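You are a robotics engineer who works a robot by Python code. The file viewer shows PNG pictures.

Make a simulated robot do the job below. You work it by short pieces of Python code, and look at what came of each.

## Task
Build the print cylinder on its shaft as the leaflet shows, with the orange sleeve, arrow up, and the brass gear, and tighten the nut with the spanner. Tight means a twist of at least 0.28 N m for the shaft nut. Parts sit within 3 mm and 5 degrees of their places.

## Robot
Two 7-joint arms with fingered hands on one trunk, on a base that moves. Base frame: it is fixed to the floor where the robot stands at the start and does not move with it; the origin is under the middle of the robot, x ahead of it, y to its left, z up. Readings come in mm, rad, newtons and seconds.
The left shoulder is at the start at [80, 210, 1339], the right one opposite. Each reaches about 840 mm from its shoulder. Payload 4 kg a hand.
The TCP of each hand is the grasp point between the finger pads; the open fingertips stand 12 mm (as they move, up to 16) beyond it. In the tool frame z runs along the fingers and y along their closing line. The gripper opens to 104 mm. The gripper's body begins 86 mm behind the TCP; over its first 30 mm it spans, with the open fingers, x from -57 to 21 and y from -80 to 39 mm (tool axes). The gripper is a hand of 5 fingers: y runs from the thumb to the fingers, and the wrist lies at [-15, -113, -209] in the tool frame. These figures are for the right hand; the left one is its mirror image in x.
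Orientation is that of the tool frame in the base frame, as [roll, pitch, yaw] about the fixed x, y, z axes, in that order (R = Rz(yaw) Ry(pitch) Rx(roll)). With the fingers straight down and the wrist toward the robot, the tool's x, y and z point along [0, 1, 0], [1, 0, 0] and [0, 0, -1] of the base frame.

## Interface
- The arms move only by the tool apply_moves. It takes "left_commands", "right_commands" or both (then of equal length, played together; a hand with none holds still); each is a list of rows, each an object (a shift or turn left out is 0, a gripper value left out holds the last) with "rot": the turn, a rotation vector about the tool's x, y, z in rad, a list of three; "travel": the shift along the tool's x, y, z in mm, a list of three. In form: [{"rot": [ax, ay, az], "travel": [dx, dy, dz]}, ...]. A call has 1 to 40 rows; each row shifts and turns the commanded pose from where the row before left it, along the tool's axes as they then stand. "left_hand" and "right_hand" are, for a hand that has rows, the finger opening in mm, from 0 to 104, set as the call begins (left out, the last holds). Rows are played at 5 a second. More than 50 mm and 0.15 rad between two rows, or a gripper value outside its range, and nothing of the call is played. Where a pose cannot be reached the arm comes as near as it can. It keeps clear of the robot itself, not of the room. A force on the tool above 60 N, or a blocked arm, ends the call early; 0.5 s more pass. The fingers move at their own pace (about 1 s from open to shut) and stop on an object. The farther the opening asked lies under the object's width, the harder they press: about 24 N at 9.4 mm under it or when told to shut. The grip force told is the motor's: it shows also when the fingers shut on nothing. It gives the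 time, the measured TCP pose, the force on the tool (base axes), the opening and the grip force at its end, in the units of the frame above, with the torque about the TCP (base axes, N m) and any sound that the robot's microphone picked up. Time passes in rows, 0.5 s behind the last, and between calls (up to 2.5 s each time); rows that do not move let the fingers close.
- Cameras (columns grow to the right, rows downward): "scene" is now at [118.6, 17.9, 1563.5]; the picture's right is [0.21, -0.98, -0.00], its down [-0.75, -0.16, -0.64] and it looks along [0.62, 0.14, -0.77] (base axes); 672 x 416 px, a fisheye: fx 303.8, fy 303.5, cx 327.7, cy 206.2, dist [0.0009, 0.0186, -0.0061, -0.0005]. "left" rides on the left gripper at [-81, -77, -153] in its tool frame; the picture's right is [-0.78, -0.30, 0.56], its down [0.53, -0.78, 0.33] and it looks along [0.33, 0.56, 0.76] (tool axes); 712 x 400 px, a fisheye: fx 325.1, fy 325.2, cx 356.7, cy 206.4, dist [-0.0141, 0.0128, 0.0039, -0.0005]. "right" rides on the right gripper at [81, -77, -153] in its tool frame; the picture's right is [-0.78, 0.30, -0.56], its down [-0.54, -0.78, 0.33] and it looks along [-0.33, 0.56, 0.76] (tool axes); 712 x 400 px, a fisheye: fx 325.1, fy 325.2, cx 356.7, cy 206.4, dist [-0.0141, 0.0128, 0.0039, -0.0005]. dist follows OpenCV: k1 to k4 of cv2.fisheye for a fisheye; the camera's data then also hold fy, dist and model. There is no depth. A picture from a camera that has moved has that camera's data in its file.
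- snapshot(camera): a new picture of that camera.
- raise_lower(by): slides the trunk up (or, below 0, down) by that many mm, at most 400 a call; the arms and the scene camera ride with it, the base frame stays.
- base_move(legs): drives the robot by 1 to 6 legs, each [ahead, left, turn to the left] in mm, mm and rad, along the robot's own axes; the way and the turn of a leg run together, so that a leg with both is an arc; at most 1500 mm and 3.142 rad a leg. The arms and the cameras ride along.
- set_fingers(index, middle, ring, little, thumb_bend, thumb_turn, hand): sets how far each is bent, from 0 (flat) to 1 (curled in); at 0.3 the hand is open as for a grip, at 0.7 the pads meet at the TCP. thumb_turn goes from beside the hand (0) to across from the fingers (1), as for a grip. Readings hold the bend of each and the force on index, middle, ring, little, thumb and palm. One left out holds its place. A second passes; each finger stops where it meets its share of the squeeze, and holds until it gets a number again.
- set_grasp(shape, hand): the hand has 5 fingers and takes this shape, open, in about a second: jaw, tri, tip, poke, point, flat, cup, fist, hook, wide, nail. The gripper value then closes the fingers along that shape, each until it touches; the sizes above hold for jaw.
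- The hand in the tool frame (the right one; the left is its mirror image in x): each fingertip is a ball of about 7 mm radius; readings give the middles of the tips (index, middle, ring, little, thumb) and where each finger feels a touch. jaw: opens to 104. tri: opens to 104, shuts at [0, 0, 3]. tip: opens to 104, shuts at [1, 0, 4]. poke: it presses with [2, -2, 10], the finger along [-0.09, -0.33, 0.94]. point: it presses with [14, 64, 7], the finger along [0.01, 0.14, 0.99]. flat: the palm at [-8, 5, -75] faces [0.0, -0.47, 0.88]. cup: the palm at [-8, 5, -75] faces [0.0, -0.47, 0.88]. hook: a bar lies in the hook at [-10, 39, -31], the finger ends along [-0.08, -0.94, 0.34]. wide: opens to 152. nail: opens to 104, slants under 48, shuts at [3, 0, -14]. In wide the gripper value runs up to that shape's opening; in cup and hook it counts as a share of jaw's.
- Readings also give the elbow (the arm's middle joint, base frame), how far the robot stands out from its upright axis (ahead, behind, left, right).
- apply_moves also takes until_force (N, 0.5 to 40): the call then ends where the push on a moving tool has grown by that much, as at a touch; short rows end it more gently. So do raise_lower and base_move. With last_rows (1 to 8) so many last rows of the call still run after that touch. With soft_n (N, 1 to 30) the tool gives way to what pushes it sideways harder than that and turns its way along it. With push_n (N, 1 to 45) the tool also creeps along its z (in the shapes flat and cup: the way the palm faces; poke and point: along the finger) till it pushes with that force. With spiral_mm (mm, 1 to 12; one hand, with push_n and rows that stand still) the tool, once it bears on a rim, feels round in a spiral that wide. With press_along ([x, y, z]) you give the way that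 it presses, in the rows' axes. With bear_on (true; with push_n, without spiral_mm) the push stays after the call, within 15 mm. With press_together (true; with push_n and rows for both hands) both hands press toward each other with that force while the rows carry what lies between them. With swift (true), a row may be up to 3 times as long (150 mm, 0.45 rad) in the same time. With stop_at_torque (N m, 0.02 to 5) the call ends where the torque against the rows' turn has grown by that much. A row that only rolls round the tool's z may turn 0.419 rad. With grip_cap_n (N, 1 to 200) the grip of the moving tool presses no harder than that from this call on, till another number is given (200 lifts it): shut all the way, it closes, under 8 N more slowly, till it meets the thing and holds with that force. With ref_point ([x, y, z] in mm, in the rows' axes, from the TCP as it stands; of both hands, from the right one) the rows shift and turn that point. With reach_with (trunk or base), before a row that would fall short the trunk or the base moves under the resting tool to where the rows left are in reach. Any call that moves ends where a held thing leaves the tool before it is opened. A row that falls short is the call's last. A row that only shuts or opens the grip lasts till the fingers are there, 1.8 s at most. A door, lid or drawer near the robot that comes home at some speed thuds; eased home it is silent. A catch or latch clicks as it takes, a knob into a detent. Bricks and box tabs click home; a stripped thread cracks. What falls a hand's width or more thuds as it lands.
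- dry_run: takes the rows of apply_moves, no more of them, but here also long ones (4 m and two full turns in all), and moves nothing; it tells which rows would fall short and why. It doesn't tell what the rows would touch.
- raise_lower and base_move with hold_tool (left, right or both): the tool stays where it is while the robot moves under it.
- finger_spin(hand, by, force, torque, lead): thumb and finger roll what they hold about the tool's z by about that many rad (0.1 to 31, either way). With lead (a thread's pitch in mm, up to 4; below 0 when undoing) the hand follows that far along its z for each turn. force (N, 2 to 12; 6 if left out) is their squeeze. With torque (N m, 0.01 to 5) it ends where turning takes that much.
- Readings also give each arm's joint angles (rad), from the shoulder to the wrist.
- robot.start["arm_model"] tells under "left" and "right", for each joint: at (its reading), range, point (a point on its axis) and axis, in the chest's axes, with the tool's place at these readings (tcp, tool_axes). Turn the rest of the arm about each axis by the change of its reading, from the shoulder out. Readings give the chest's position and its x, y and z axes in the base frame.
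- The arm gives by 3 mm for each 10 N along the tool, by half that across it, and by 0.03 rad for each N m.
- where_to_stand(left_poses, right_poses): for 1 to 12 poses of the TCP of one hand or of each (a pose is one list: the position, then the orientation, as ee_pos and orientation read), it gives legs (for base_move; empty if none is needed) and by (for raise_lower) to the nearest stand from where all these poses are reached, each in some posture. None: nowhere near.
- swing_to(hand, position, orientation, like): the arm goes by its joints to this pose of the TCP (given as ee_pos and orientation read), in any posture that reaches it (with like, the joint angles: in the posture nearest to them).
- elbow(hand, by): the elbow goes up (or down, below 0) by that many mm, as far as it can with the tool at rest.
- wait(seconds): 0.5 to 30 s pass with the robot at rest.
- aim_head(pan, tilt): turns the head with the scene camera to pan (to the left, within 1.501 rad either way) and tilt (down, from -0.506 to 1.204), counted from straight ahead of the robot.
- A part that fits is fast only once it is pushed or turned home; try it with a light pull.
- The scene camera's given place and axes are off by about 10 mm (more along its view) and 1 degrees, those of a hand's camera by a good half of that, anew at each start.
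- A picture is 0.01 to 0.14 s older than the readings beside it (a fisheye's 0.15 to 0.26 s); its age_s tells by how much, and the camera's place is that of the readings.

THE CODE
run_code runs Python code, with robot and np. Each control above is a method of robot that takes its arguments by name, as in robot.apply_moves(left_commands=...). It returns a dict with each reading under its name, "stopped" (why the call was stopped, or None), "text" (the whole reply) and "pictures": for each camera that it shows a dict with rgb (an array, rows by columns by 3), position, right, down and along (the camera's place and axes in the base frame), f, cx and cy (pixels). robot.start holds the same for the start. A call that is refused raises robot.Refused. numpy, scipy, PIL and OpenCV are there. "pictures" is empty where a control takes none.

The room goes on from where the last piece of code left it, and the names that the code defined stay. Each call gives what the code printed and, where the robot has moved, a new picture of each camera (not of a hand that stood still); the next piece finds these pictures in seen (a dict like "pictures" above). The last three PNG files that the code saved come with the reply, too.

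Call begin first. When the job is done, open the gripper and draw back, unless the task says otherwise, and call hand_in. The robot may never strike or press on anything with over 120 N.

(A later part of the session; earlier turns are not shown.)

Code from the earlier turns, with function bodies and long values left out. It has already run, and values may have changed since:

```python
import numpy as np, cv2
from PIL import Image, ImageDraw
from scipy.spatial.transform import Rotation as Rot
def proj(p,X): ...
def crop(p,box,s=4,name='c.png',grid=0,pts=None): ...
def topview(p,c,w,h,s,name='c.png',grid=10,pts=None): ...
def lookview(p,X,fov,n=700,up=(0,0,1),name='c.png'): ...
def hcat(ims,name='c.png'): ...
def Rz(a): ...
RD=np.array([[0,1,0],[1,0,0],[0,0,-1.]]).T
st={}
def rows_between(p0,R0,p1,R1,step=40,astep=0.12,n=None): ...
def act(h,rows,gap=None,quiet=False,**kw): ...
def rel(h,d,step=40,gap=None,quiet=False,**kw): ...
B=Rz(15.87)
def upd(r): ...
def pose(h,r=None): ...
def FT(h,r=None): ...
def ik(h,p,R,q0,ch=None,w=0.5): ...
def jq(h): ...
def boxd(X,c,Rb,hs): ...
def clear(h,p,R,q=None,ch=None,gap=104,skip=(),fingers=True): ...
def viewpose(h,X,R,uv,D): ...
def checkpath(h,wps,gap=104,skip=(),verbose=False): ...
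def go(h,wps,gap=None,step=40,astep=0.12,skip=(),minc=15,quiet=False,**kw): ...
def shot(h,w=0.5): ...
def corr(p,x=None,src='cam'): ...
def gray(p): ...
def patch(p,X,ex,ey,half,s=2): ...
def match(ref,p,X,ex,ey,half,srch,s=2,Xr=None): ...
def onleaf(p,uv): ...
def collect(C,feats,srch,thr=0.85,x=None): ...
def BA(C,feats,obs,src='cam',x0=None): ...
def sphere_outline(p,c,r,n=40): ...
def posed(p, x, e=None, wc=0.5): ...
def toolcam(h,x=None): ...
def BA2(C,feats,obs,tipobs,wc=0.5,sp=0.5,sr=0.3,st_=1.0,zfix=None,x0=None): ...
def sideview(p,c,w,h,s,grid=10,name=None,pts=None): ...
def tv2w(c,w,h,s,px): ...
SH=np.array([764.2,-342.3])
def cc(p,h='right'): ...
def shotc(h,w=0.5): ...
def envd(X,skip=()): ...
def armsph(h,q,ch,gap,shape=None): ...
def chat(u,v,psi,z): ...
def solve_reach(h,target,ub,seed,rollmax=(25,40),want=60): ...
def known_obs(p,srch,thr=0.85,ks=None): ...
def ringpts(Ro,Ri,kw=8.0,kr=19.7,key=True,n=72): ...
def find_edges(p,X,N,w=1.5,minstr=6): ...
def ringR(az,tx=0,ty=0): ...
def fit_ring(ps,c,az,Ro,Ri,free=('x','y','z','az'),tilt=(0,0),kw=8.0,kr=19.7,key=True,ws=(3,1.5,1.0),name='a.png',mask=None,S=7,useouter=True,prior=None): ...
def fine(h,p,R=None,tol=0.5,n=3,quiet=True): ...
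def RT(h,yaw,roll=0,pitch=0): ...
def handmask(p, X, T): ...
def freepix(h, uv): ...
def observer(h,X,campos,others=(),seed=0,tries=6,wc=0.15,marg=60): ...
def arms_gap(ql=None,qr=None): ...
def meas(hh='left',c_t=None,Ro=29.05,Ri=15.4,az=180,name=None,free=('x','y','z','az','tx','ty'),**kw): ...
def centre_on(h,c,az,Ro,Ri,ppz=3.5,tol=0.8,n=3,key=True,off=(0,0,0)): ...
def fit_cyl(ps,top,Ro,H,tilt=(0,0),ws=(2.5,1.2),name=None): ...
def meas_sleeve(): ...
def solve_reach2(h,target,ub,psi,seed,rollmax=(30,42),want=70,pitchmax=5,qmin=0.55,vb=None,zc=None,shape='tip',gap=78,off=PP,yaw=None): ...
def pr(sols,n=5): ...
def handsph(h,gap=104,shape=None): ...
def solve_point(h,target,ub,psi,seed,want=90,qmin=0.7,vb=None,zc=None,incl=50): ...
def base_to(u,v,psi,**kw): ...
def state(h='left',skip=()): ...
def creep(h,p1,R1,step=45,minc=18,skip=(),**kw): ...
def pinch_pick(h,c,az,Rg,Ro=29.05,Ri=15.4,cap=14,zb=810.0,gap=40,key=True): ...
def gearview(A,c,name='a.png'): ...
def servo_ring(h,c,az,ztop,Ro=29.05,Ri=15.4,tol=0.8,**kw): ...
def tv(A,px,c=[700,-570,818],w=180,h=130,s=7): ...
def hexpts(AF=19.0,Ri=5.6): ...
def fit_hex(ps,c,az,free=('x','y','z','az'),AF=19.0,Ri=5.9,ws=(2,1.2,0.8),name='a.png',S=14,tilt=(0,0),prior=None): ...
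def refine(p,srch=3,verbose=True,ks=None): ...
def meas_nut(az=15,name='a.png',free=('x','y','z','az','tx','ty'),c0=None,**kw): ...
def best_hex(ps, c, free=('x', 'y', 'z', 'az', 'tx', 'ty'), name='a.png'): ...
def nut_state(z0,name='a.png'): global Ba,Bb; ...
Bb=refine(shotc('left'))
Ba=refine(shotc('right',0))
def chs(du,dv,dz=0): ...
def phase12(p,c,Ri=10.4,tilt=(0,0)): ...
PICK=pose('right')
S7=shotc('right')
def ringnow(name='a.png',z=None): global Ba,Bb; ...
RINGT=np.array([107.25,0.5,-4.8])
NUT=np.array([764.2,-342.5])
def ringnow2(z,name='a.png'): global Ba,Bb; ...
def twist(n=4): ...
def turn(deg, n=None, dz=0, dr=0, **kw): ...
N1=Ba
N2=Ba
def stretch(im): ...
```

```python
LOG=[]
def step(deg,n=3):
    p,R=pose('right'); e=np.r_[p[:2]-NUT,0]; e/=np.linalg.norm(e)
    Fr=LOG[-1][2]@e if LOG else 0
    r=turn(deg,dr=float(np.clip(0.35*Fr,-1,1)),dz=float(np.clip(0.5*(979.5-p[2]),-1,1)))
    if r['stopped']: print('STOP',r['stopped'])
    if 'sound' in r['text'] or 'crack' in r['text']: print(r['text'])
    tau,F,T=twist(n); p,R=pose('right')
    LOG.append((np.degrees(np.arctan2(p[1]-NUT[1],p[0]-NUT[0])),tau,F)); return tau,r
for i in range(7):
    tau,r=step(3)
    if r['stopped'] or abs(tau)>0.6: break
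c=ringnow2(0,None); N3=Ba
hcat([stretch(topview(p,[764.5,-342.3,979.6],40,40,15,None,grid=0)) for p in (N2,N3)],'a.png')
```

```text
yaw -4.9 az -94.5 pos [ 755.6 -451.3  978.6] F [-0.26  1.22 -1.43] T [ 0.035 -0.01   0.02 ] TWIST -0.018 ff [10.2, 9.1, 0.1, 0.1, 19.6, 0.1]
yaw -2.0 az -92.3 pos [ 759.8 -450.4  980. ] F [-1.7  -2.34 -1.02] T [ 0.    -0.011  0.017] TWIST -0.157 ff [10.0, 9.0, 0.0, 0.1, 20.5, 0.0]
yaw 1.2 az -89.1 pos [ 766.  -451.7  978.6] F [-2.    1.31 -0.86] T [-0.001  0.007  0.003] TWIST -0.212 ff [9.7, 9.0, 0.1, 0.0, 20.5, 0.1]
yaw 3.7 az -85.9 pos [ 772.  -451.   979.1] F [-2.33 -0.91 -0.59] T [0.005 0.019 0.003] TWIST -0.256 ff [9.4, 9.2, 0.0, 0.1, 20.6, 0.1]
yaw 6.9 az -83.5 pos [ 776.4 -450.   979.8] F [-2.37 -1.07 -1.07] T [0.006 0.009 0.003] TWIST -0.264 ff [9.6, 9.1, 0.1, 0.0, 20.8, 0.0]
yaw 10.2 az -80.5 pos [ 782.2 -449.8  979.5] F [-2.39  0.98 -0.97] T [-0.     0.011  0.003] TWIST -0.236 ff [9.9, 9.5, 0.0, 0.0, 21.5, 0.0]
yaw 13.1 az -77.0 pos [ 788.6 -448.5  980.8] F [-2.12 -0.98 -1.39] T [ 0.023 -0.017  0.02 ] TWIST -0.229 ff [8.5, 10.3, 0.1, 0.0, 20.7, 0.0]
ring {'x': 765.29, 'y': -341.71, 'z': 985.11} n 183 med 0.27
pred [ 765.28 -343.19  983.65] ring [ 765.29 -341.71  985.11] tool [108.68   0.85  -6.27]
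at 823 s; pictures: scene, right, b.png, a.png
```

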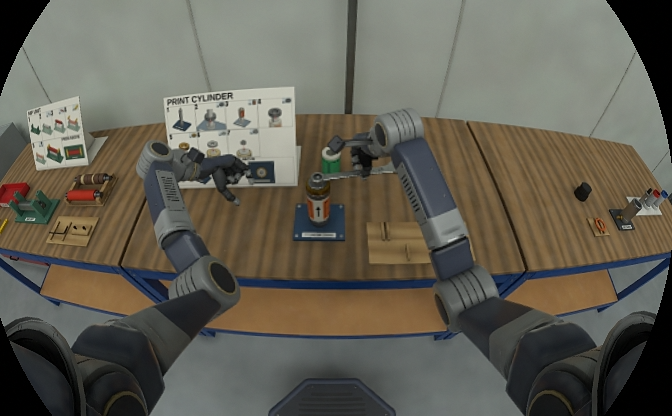

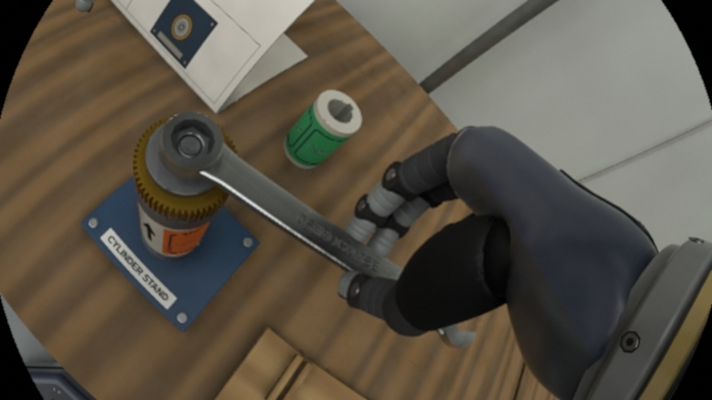

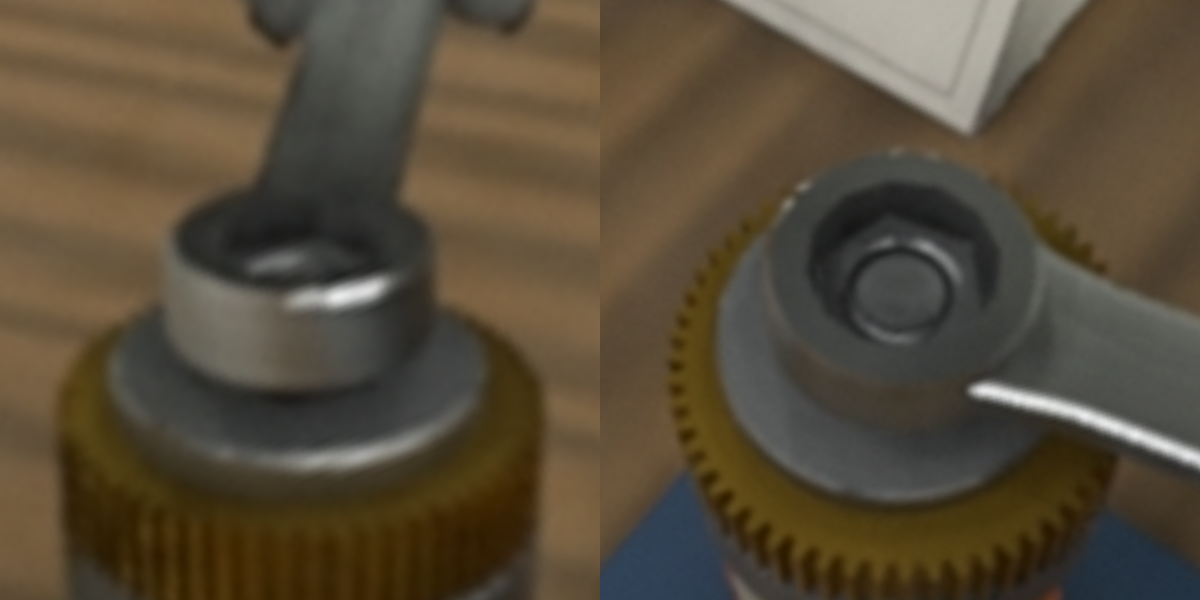

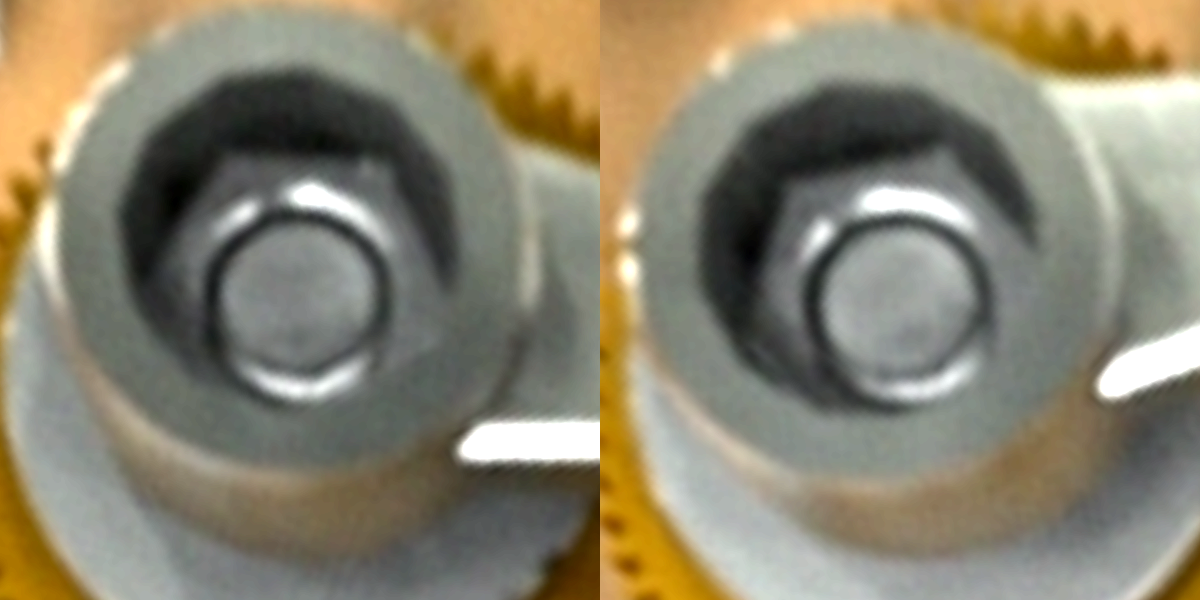

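```python
p,R=pose('right')
for d in (15,30,40):
    Q=Rz(d); c0=np.array([*NUT,p[2]]); q,e=ik('right',c0+Q@(p-c0),Q@R,jq('right')); print(d,q.round(2),round(e,1),arms_gap(qr=q))
for i in range(6):
    tau,r=step(4)
    if r['stopped'] or abs(tau)>0.6 or 'out of reach' in r['text']: print(r['text']); break
c=ringnow2(0,None); N4=Ba
hcat([stretch(topview(p,[764.5,-342.3,979.6],40,40,15,None,grid=0)) for p in (N3,N4)],'a.png')
```

```text
15 [-0.01  0.89 -0.32  1.04  0.37 -1.26 -0.18] 0.0 216.0
30 [-0.05  1.03 -0.26  0.76  0.54 -1.21 -0.54] 0.0 214.0
40 [-0.1   1.16 -0.17  0.51  0.6  -1.19 -0.81] 0.0 197.0
yaw 17.1 az -72.3 pos [ 797.2 -446.1  979.4] F [-2.08  0.05 -0.82] T [0.006 0.022 0.01 ] TWIST -0.204 ff [8.6, 10.3, 0.1, 0.0, 20.8, 0.0]
yaw 21.3 az -68.9 pos [ 803.6 -444.8  979.6] F [-2.1   0.37 -1.08] T [ 0.021 -0.013  0.043] TWIST -0.157 ff [8.7, 10.3, 0.0, 0.0, 21.0, 0.1]
yaw 24.9 az -65.2 pos [ 809.6 -440.7  979.5] F [-0.72 -2.11 -1.25] T [ 0.025 -0.01   0.027] TWIST -0.140 ff [9.1, 10.2, 0.0, 0.1, 20.9, 0.0]
yaw 29.0 az -61.2 pos [ 817.1 -438.6  979.8] F [-1.37 -0.99 -0.82] T [ 0.026 -0.007  0.01 ] TWIST -0.174 ff [8.1, 10.3, 0.1, 0.1, 19.8, 0.0]
yaw 33.1 az -57.6 pos [ 822.3 -433.9  979.3] F [-0.85 -1.34 -1.15] T [ 0.013 -0.004  0.037] TWIST -0.119 ff [8.1, 10.4, 0.0, 0.2, 19.9, 0.0]
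yaw 37.1 az -52.7 pos [ 829.7 -428.5  979.1] F [-2.04  0.13 -1.24] T [ 0.025 -0.01   0.047] TWIST -0.120 ff [8.7, 10.5, 0.0, 0.1, 20.5, 0.1]
ring {'x': 765.55, 'y': -340.49, 'z': 984.9} n 147 med 0.21
pred [ 765.75 -341.75  982.83] ring [ 765.55 -340.49  984.9 ] tool [108.36   1.09  -6.88]
at 840 s; pictures: scene, right, b.png, a.png
```

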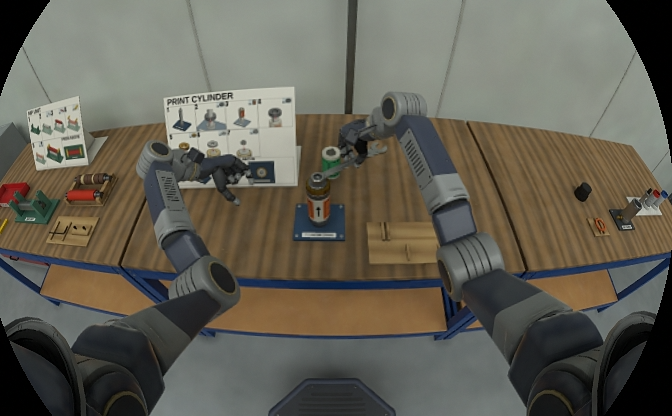

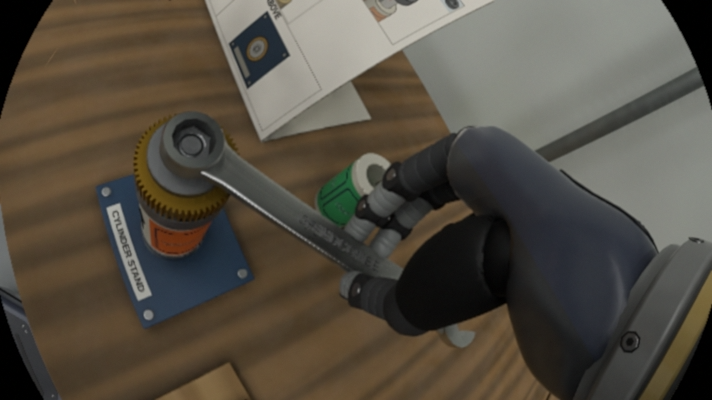

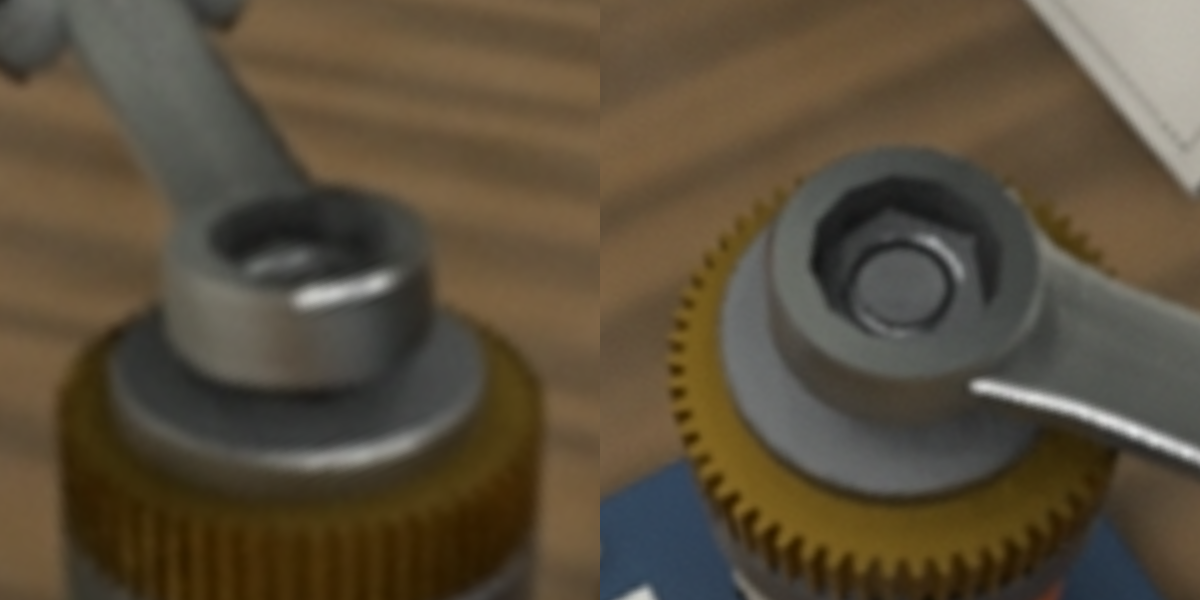

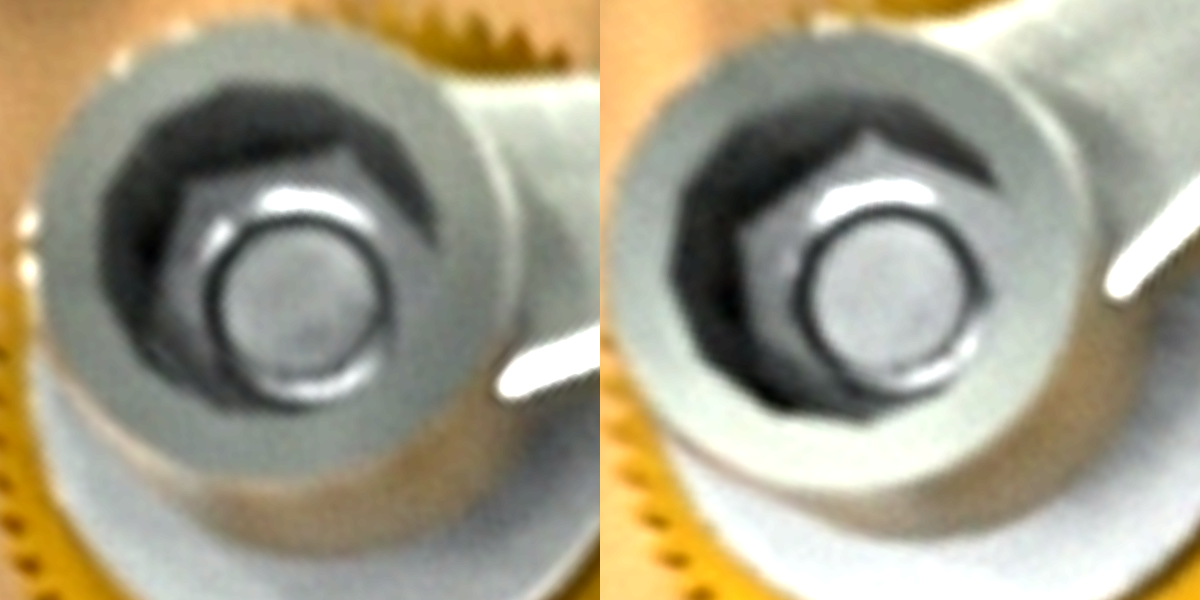

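```python
for i in range(3):
    tau,r=step(4)
    if r['stopped'] or abs(tau)>0.6 or 'out of reach' in r['text']: print(r['text']); break
print(jq('right').round(2)); print('tighten')
for i in range(10):
    tau,r=step(-5)
    if r['stopped'] or abs(tau)>0.47 or 'out of reach' in r['text']: print(r['text']); break
c=ringnow2(0,None); N5=Ba
hcat([stretch(topview(p,[764.5,-342.3,979.6],40,40,15,None,grid=0)) for p in (N4,N5)],'a.png')
```

```text
yaw 41.5 az -48.0 pos [ 836.2 -422.5  979.3] F [-2.87  1.11 -1.12] T [ 0.057 -0.006  0.05 ] TWIST -0.099 ff [9.1, 10.2, 0.1, 0.1, 20.6, 0.0]
yaw 45.2 az -44.6 pos [ 841.1 -418.3  979.3] F [-2.72  0.67 -1.44] T [ 0.016 -0.005  0.027] TWIST -0.128 ff [9.2, 10.4, 0.0, 0.1, 20.6, 0.1]
yaw 49.1 az -40.2 pos [ 846.6 -412.   979.5] F [-2.42  1.05 -1.32] T [ 0.031 -0.002  0.03 ] TWIST -0.052 ff [9.2, 10.5, 0.1, 0.1, 20.6, 0.0]
[-0.06  1.1  -0.29  0.64  0.64 -1.19 -0.67]
tighten
yaw 44.5 az -45.8 pos [ 839.  -419.4  978.6] F [ 2.17 -0.56 -1.33] T [ 0.024 -0.024 -0.027] TWIST 0.098 ff [9.9, 10.8, 0.0, 0.1, 19.6, 0.0]
yaw 39.1 az -51.0 pos [ 832.3 -426.8  980.4] F [ 2.81 -1.66 -1.53] T [ 0.01  -0.013 -0.023] TWIST 0.100 ff [9.3, 11.2, 0.0, 0.0, 19.5, 0.1]
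yaw 34.5 az -55.9 pos [ 824.8 -431.9  979.6] F [-0.38  1.93 -1.14] T [ 0.029 -0.008  0.06 ] TWIST 0.144 ff [9.2, 10.3, 0.0, 0.0, 18.8, 0.0]
yaw 29.0 az -59.8 pos [ 818.6 -436.2  978.9] F [ 2.22 -0.89 -0.69] T [ 0.023 -0.041 -0.027] TWIST 0.133 ff [10.1, 11.3, 0.1, 0.1, 19.7, 0.0]
yaw 24.4 az -66.0 pos [ 808.2 -441.4  979. ] F [ 1.77  0.03 -0.89] T [ 0.022 -0.034  0.033] TWIST 0.209 ff [9.4, 10.7, 0.0, 0.0, 18.4, 0.0]
yaw 19.3 az -70.9 pos [ 799.7 -445.3  979.9] F [ 1.37  0.81 -0.86] T [ 0.037 -0.042  0.043] TWIST 0.213 ff [9.3, 10.8, 0.1, 0.0, 18.6, 0.0]
yaw 14.3 az -75.5 pos [ 791.  -446.   978.9] F [ 2.45 -0.76 -0.83] T [ 0.004 -0.046 -0.003] TWIST 0.230 ff [11.0, 11.2, 0.0, 0.0, 19.7, 0.0]
yaw 9.4 az -80.5 pos [ 781.9 -448.9  979.6] F [ 2.24  0.68 -0.78] T [-0.006 -0.047  0.007] TWIST 0.258 ff [11.1, 10.3, 0.0, 0.1, 18.9, 0.0]
yaw 4.4 az -86.6 pos [ 770.7 -450.5  979.7] F [ 3.16 -0.38 -0.81] T [-0.002 -0.044 -0.03 ] TWIST 0.308 ff [11.3, 10.1, 0.1, 0.1, 18.5, 0.1]
yaw -0.6 az -91.3 pos [ 761.7 -450.5  980.9] F [ 2.67  1.5  -0.79] T [ 0.001 -0.059  0.043] TWIST 0.327 ff [10.6, 10.3, 0.1, 0.0, 18.1, 0.0]
ring {'x': 764.77, 'y': -342.37, 'z': 984.4} n 172 med 0.26
pred [ 764.6  -343.09  983.34] ring [ 764.77 -342.37  984.4 ] tool [107.96   0.67  -5.87]
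at 877 s; pictures: scene, right, b.png, a.png
```

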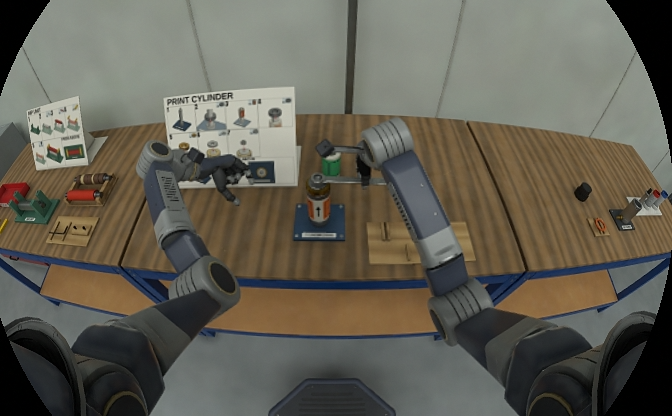

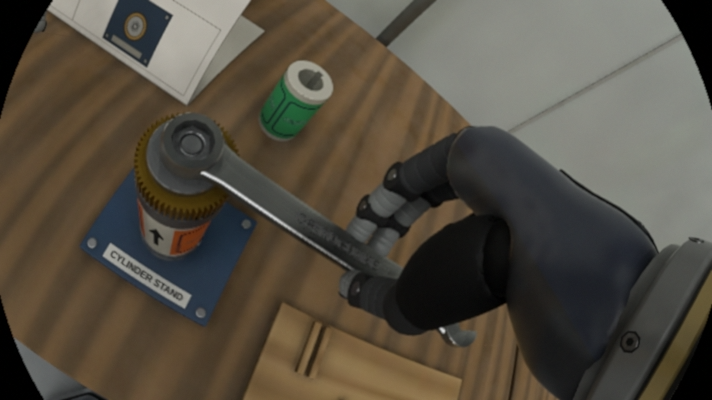

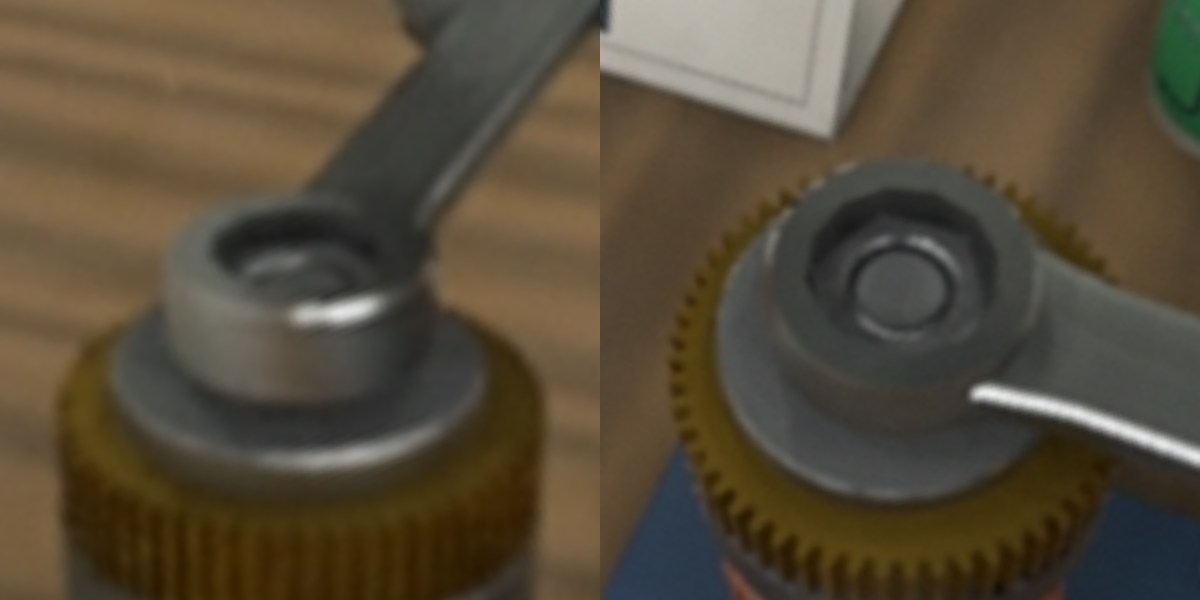

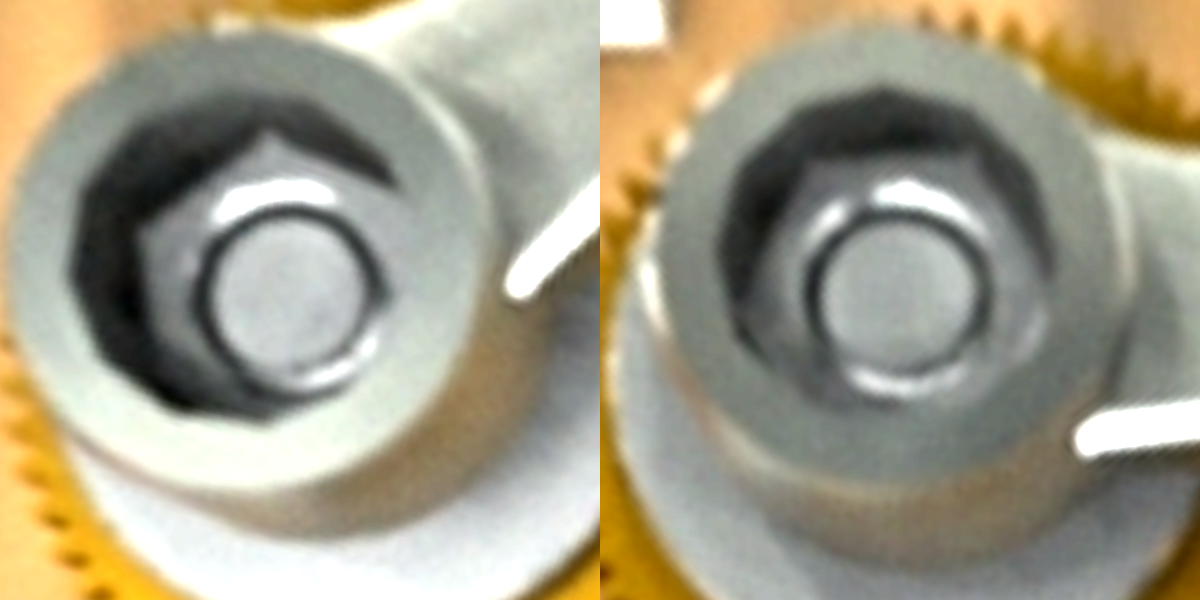

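```python
p,R=pose('right'); Q=Rz(-30); c0=np.array([*NUT,p[2]]); q,e=ik('right',c0+Q@(p-c0),Q@R,jq('right')); print(q.round(2),round(e,1),arms_gap(qr=q))
for i in range(7):
    tau,r=step(-4,4)
    if r['stopped'] or abs(tau)>0.46 or 'out of reach' in r['text']: print([l for l in r['text'].split('\n') if not l.startswith(('left_','right_'))]); break
c=ringnow2(0,None); N6=Ba
hcat([stretch(topview(p,[764.5,-342.3,979.6],40,40,15,None,grid=0)) for p in (N5,N6)],'a.png')
```

```text
[-0.24  0.68 -0.39  1.42 -0.34 -1.76  1.  ] 0.0 137.0
yaw -4.9 az -94.5 pos [ 755.8 -449.7  980.7] F [ 2.77 -1.87 -0.25] T [-0.013 -0.056 -0.01 ] TWIST 0.303 ff [10.8, 10.9, 0.0, 0.1, 18.5, 0.0]
yaw -8.6 az -98.6 pos [ 748.  -449.9  979.2] F [3.26 0.1  0.33] T [-0.005 -0.045  0.015] TWIST 0.363 ff [10.9, 10.7, 0.1, 0.0, 18.4, 0.0]
yaw -12.7 az -102.0 pos [ 741.5 -449.   979.4] F [ 3.71 -0.14 -0.23] T [-0.009 -0.039  0.03 ] TWIST 0.428 ff [10.6, 11.4, 0.0, 0.1, 18.6, 0.0]
yaw -16.4 az -105.9 pos [ 734.7 -445.9  980.4] F [ 3.49 -0.52  0.03] T [-0.022 -0.033  0.065] TWIST 0.441 ff [10.8, 11.6, 0.1, 0.0, 18.8, 0.0]
yaw -20.7 az -110.4 pos [ 726.9 -442.9  978.9] F [ 4.07 -0.27  0.66] T [-0.008 -0.026  0.06 ] TWIST 0.479 ff [10.7, 12.1, 0.0, 0.0, 18.9, 0.0]
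['time_s: 891.0', "right joints allow a turn about the tool's z of: [1.745, -2.793]", 'trunk travel left (down, up): [-656.0, 184.0]', 'robot x, y, heading: [250.8, -324.0, 0.284]', 'stands out: [667.0, 270.0, 430.0, 284.0]', 'chest position: [258.0, -324.1, 1281.2]', 'chest axes: [[0.9602, 0.2791, -0.0037], [-0.2791, 0.9602, -0.0005], [0.0034, 0.0015, 1.0]]', 'head pan, tilt: [0.0, 0.899]', 'stops so far: 1']
ring {'x': 766.7, 'y': -342.48, 'z': 982.04} n 168 med 0.32
pred [ 765.73 -343.25  982.62] ring [ 766.7  -342.48  982.04] tool [108.32   1.14  -4.23]
at 894 s; pictures: scene, right, b.png, a.png
```

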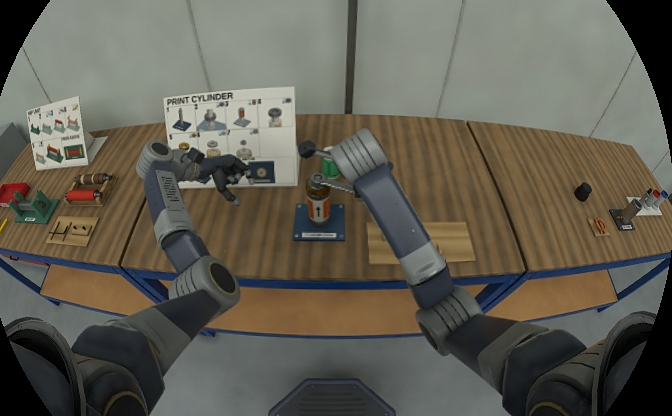

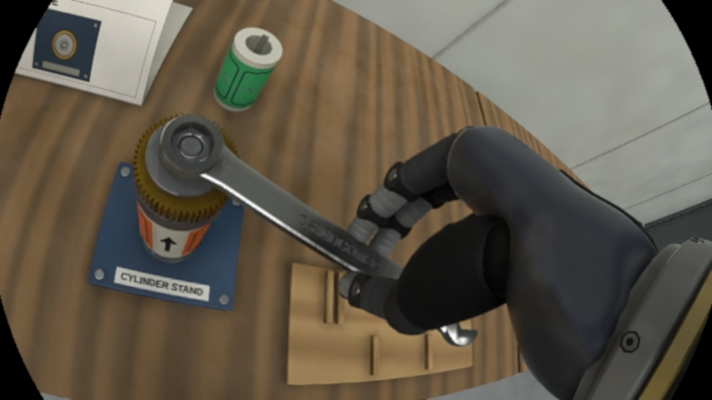

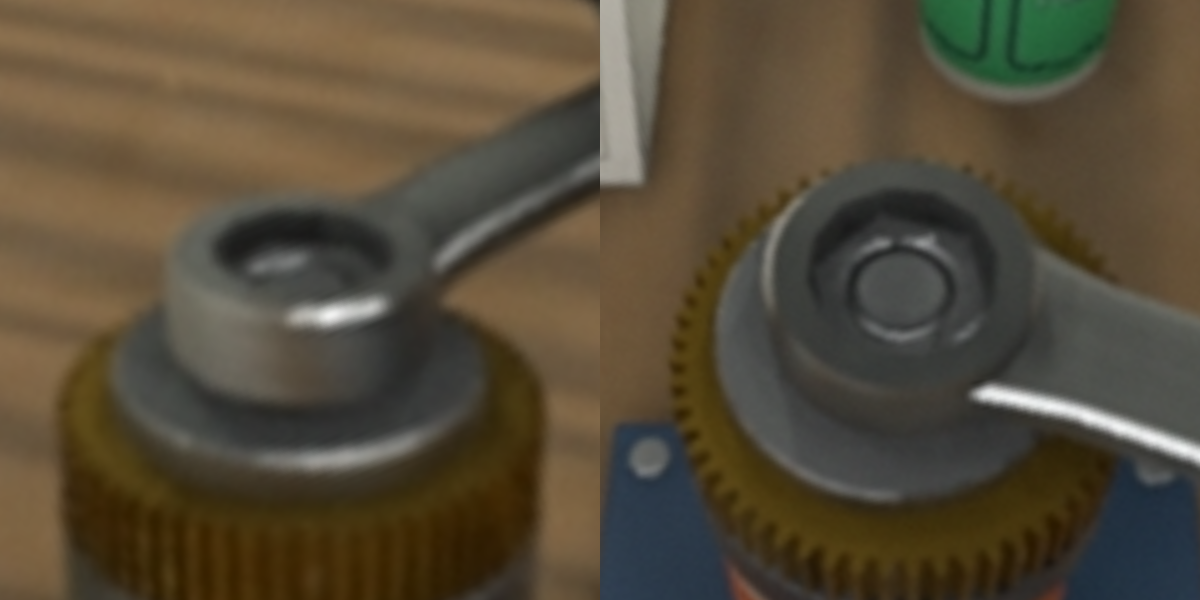

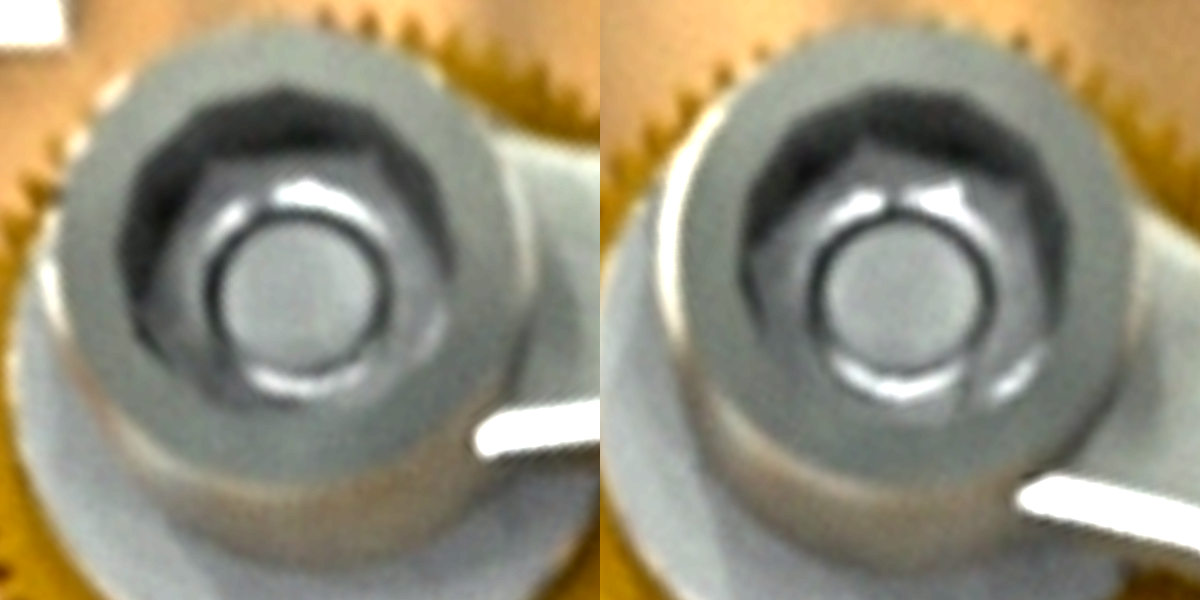

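```python
r=turn(3,dz=0.5); tau,F,T=twist()
if abs(tau)>0.08:
    r=turn(float(np.clip(tau/0.14,-1.5,1.5))); tau,F,T=twist()
r=rel('right',[0,0,5],step=1,until_force=5); twist(2)
c=ringnow2(0,None)
```

```text
yaw -17.7 az -108.7 pos [ 729.3 -445.3  979.5] F [ 0.86  1.09 -1.48] T [ 0.005 -0.001 -0.005] TWIST 0.046 ff [9.9, 10.4, 0.1, 0.1, 19.8, 0.1]
r t 898.6 pos [ 730.4 -446.7  983.7] rot [ -0.4   0.1 -17.6] F [ 1.7  1.3 -1.5] T [-0.01  0.03 -0.02] gap 11.6 grip 19.7 ff [9.5, 10.6, 0.0, 0.1, 20.0, 0.0] | stop: None
    right joints allow a turn about the tool's z of: [1.745, -2.618] / stops so far: 1
yaw -17.7 az -107.9 pos [ 730.5 -446.7  983.8] F [ 1.2   2.43 -1.92] T [-0.028 -0.008 -0.02 ] TWIST 0.023 ff [9.5, 10.7, 0.1, 0.0, 20.1, 0.0]
ring {'x': 764.24, 'y': -342.63, 'z': 985.15} n 217 med 0.24
pred [ 764.32 -343.67  987.4 ] ring [ 764.24 -342.63  985.15] tool [108.24   0.11  -2.56]
at 900 s; pictures: scene, right, b.png
```

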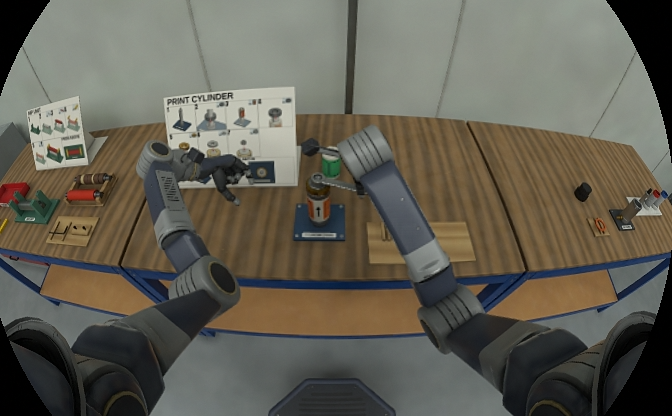

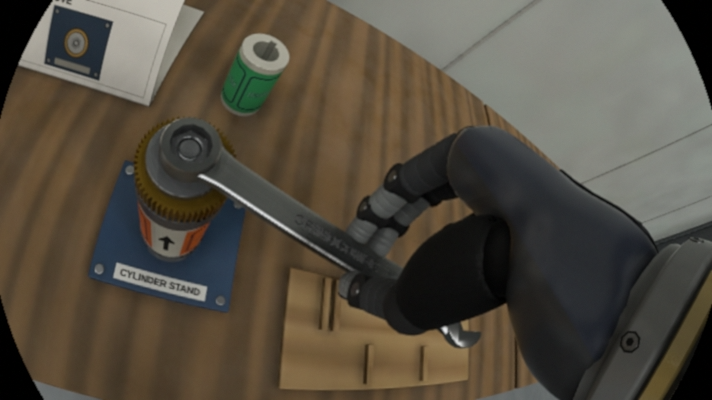

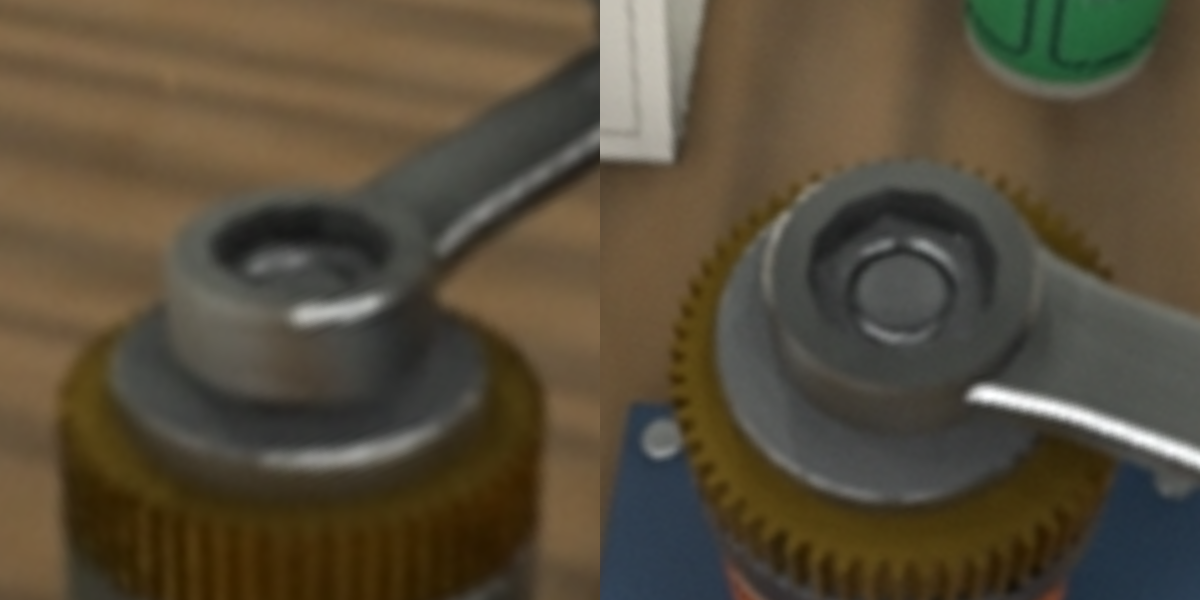

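```python
for i in range(4):
    tau,F,T=twist(2)
    d=np.r_[np.clip(0.4*F[:2],-1.2,1.2),1.0 if i==0 else 2.0]
    r=rel('right',d,step=1,quiet=True)
    if F[2]<-3.5: break
twist(2)
c=ringnow2(0,None)
```

```text
yaw -17.6 az -108.0 pos [ 730.4 -446.3  983.8] F [ 0.65  3.07 -1.98] T [ 0.034 -0.01   0.005] TWIST -0.031 ff [9.6, 9.9, 0.0, 0.1, 19.7, 0.0]
yaw -17.8 az -107.7 pos [ 731.3 -445.6  985. ] F [-0.12 -0.15 -1.48] T [-0.01   0.003 -0.015] TWIST -0.022 ff [10.1, 9.7, 0.0, 0.0, 19.9, 0.1]
yaw -17.8 az -108.0 pos [ 731.  -444.4  988.6] F [ 0.3   0.1  -1.73] T [-0.001  0.032 -0.005] TWIST 0.023 ff [9.8, 10.0, 0.0, 0.0, 19.8, 0.0]
yaw -17.8 az -108.3 pos [ 730.4 -444.7  988.2] F [-0.15  0.15 -1.76] T [ 0.01  -0.003 -0.03 ] TWIST -0.051 ff [10.1, 9.3, 0.0, 0.0, 19.4, 0.0]
yaw -17.8 az -108.4 pos [ 730.6 -443.7  990.8] F [-0.12  0.   -1.84] T [ 0.013  0.027 -0.01 ] TWIST -0.022 ff [9.9, 9.4, 0.0, 0.0, 19.3, 0.0]
ring {'x': 765.26, 'y': -341.47, 'z': 995.5} n 146 med 0.21
pred [ 764.23 -341.71  994.05] ring [ 765.26 -341.47  995.5 ] tool [107.78   1.4   -6.26]
at 909 s; pictures: scene, right, b.png
```

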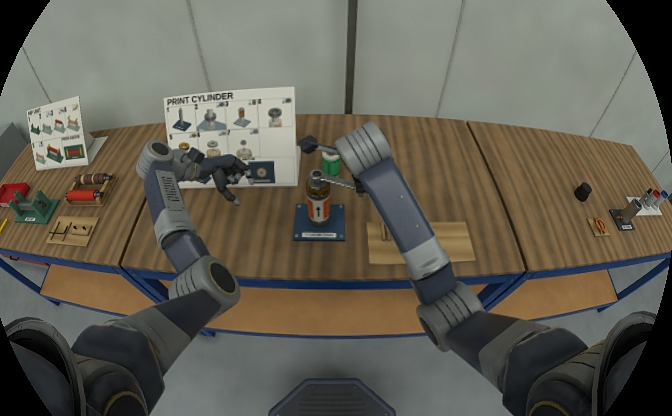

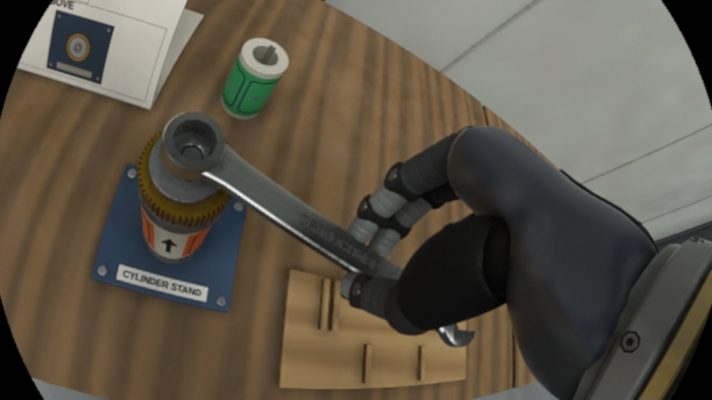

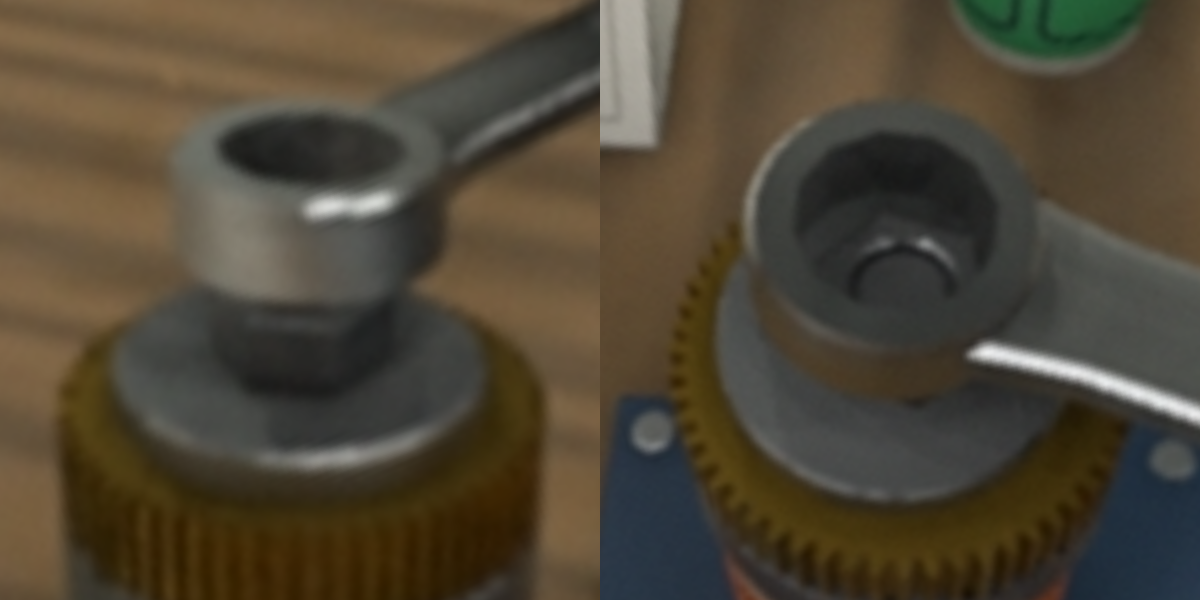

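```python
r=rel('right',[0,0,22],step=6,until_force=4)
pp,Rp=PICK
r=go('right',[([700,-530,1010],RT('right',-8)),([662,-629,960],Rp),([662,-629,842],Rp)],step=20,skip=('table',)); state('right')
S8=shotc('right'); a,b=S8['tcpf']
c8,_,par=fit_ring([S8],a+b@np.array([107.8,1.2,-6]),0,14.7,10.4,free=('x','y'),key=False,S=9,name=None); print(c8,a,b.T@(c8-a))
hcat([crop(p,(130,90,500,370),1.8,None) for p in (S7,S8)],'a.png')
```

```text
r t 910.3 pos [ 732.  -442.6 1012.8] rot [ -0.5   0.2 -17.8] F [ 0.  -0.2 -1.4] T [-0.03 -0.    0.  ] gap 12.7 grip 19.7 ff [9.9, 10.3, 0.0, 0.0, 20.2, 0.0] | stop: None
    right joints allow a turn about the tool's z of: [1.745, -2.618] / stops so far: 1
r t 914.7 pos [ 660.5 -631.8  842.8] rot [ 0.1  0.3 -1.1] F [-0.3  0.4 -2.5] T [0.   0.   0.01] gap 11.2 grip 20.0 ff [8.7, 10.1, 0.1, 0.0, 18.8, 0.0] | stop: None
    right joints allow a turn about the tool's z of: [3.142, -2.967] / stops so far: 1
   q [ 0.34  0.14 -0.18  1.61  0.11 -1.11 -0.14] elbow [ 255. -601.  978.] wrist [ 544. -643. 1054.] chest z 1281 {'table': 83, 'wall': 570, 'leaflet': 397, 'strut': 500, 'shaft': 228, 'stack': 216, 'green': 305}
ring {'x': 662.76, 'y': -522.32} n 134 med 0.24
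[ 662.757 -522.319  848.878] [ 659.84  -629.996  842.627] [107.728   0.784  -5.998]
at 915 s; pictures: scene, right, a.png
```

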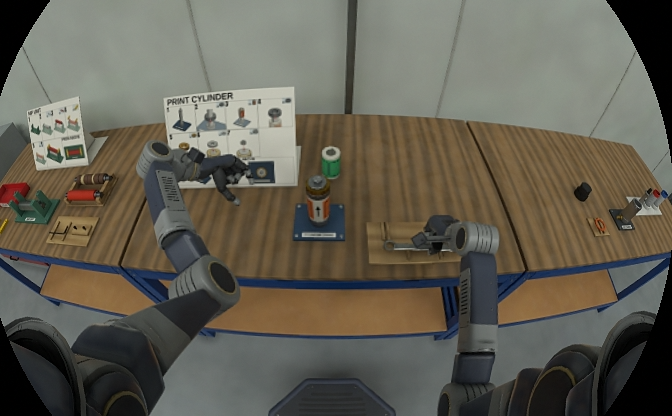

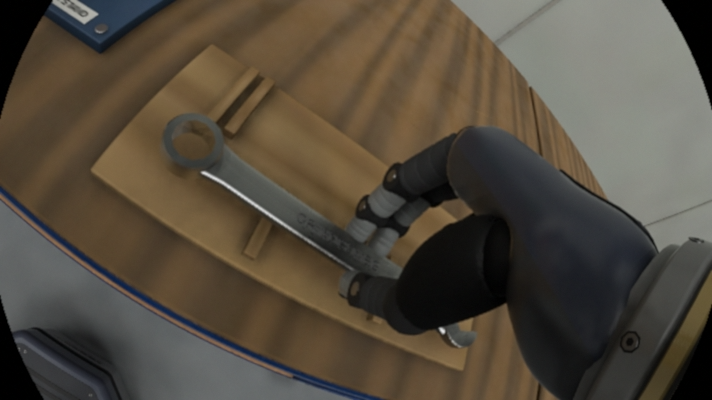

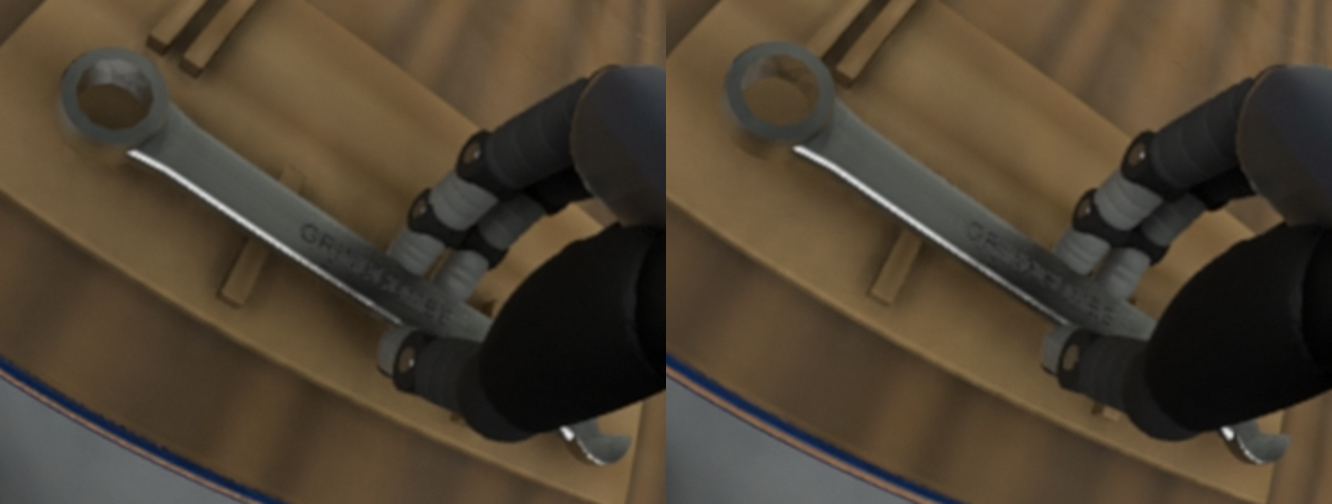

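```python
r=rel('right',[0.5,1.5,-14],step=5)
p,R=pose('right')
r=rel('right',[0,0,820.0-p[2]],step=1,until_force=2.5)
r=upd(robot.wait(seconds=1)); print(st['right_mean force'])
```

```text
r t 916.3 pos [ 660.4 -627.9  829. ] rot [ 0.1  0.3 -1.1] F [ 0.2 -0.3 -1.5] T [ 0.01 -0.   -0.04] gap 11.2 grip 19.7 ff [8.7, 10.0, 0.0, 0.0, 18.7, 0.1] | stop: None
    right joints allow a turn about the tool's z of: [2.967, -2.967] / stops so far: 1
r t 918.7 pos [ 661.8 -629.5  822.2] rot [ 0.1  0.3 -1.1] F [ 0.  -0.7 -0.3] T [-0.    0.02  0.  ] gap 11.2 grip 20.0 ff [8.8, 10.5, 0.0, 0.0, 19.3, 0.0] | stop: stopped in row 9 (right hand): the force on the tool changed by as much as was asked; the commanded pose now lies on the row's line, as far along as the tool got
    right joints allow a turn about the tool's z of: [2.967, -2.967] / stops so far: 1 / stopped in row 9 (right hand): the force on the tool changed by as much as was asked; the commanded pose now lies on the row's line, as far along as the tool got
[-0.28, 0.02, 0.05]
at 920 s; pictures: scene, right
```

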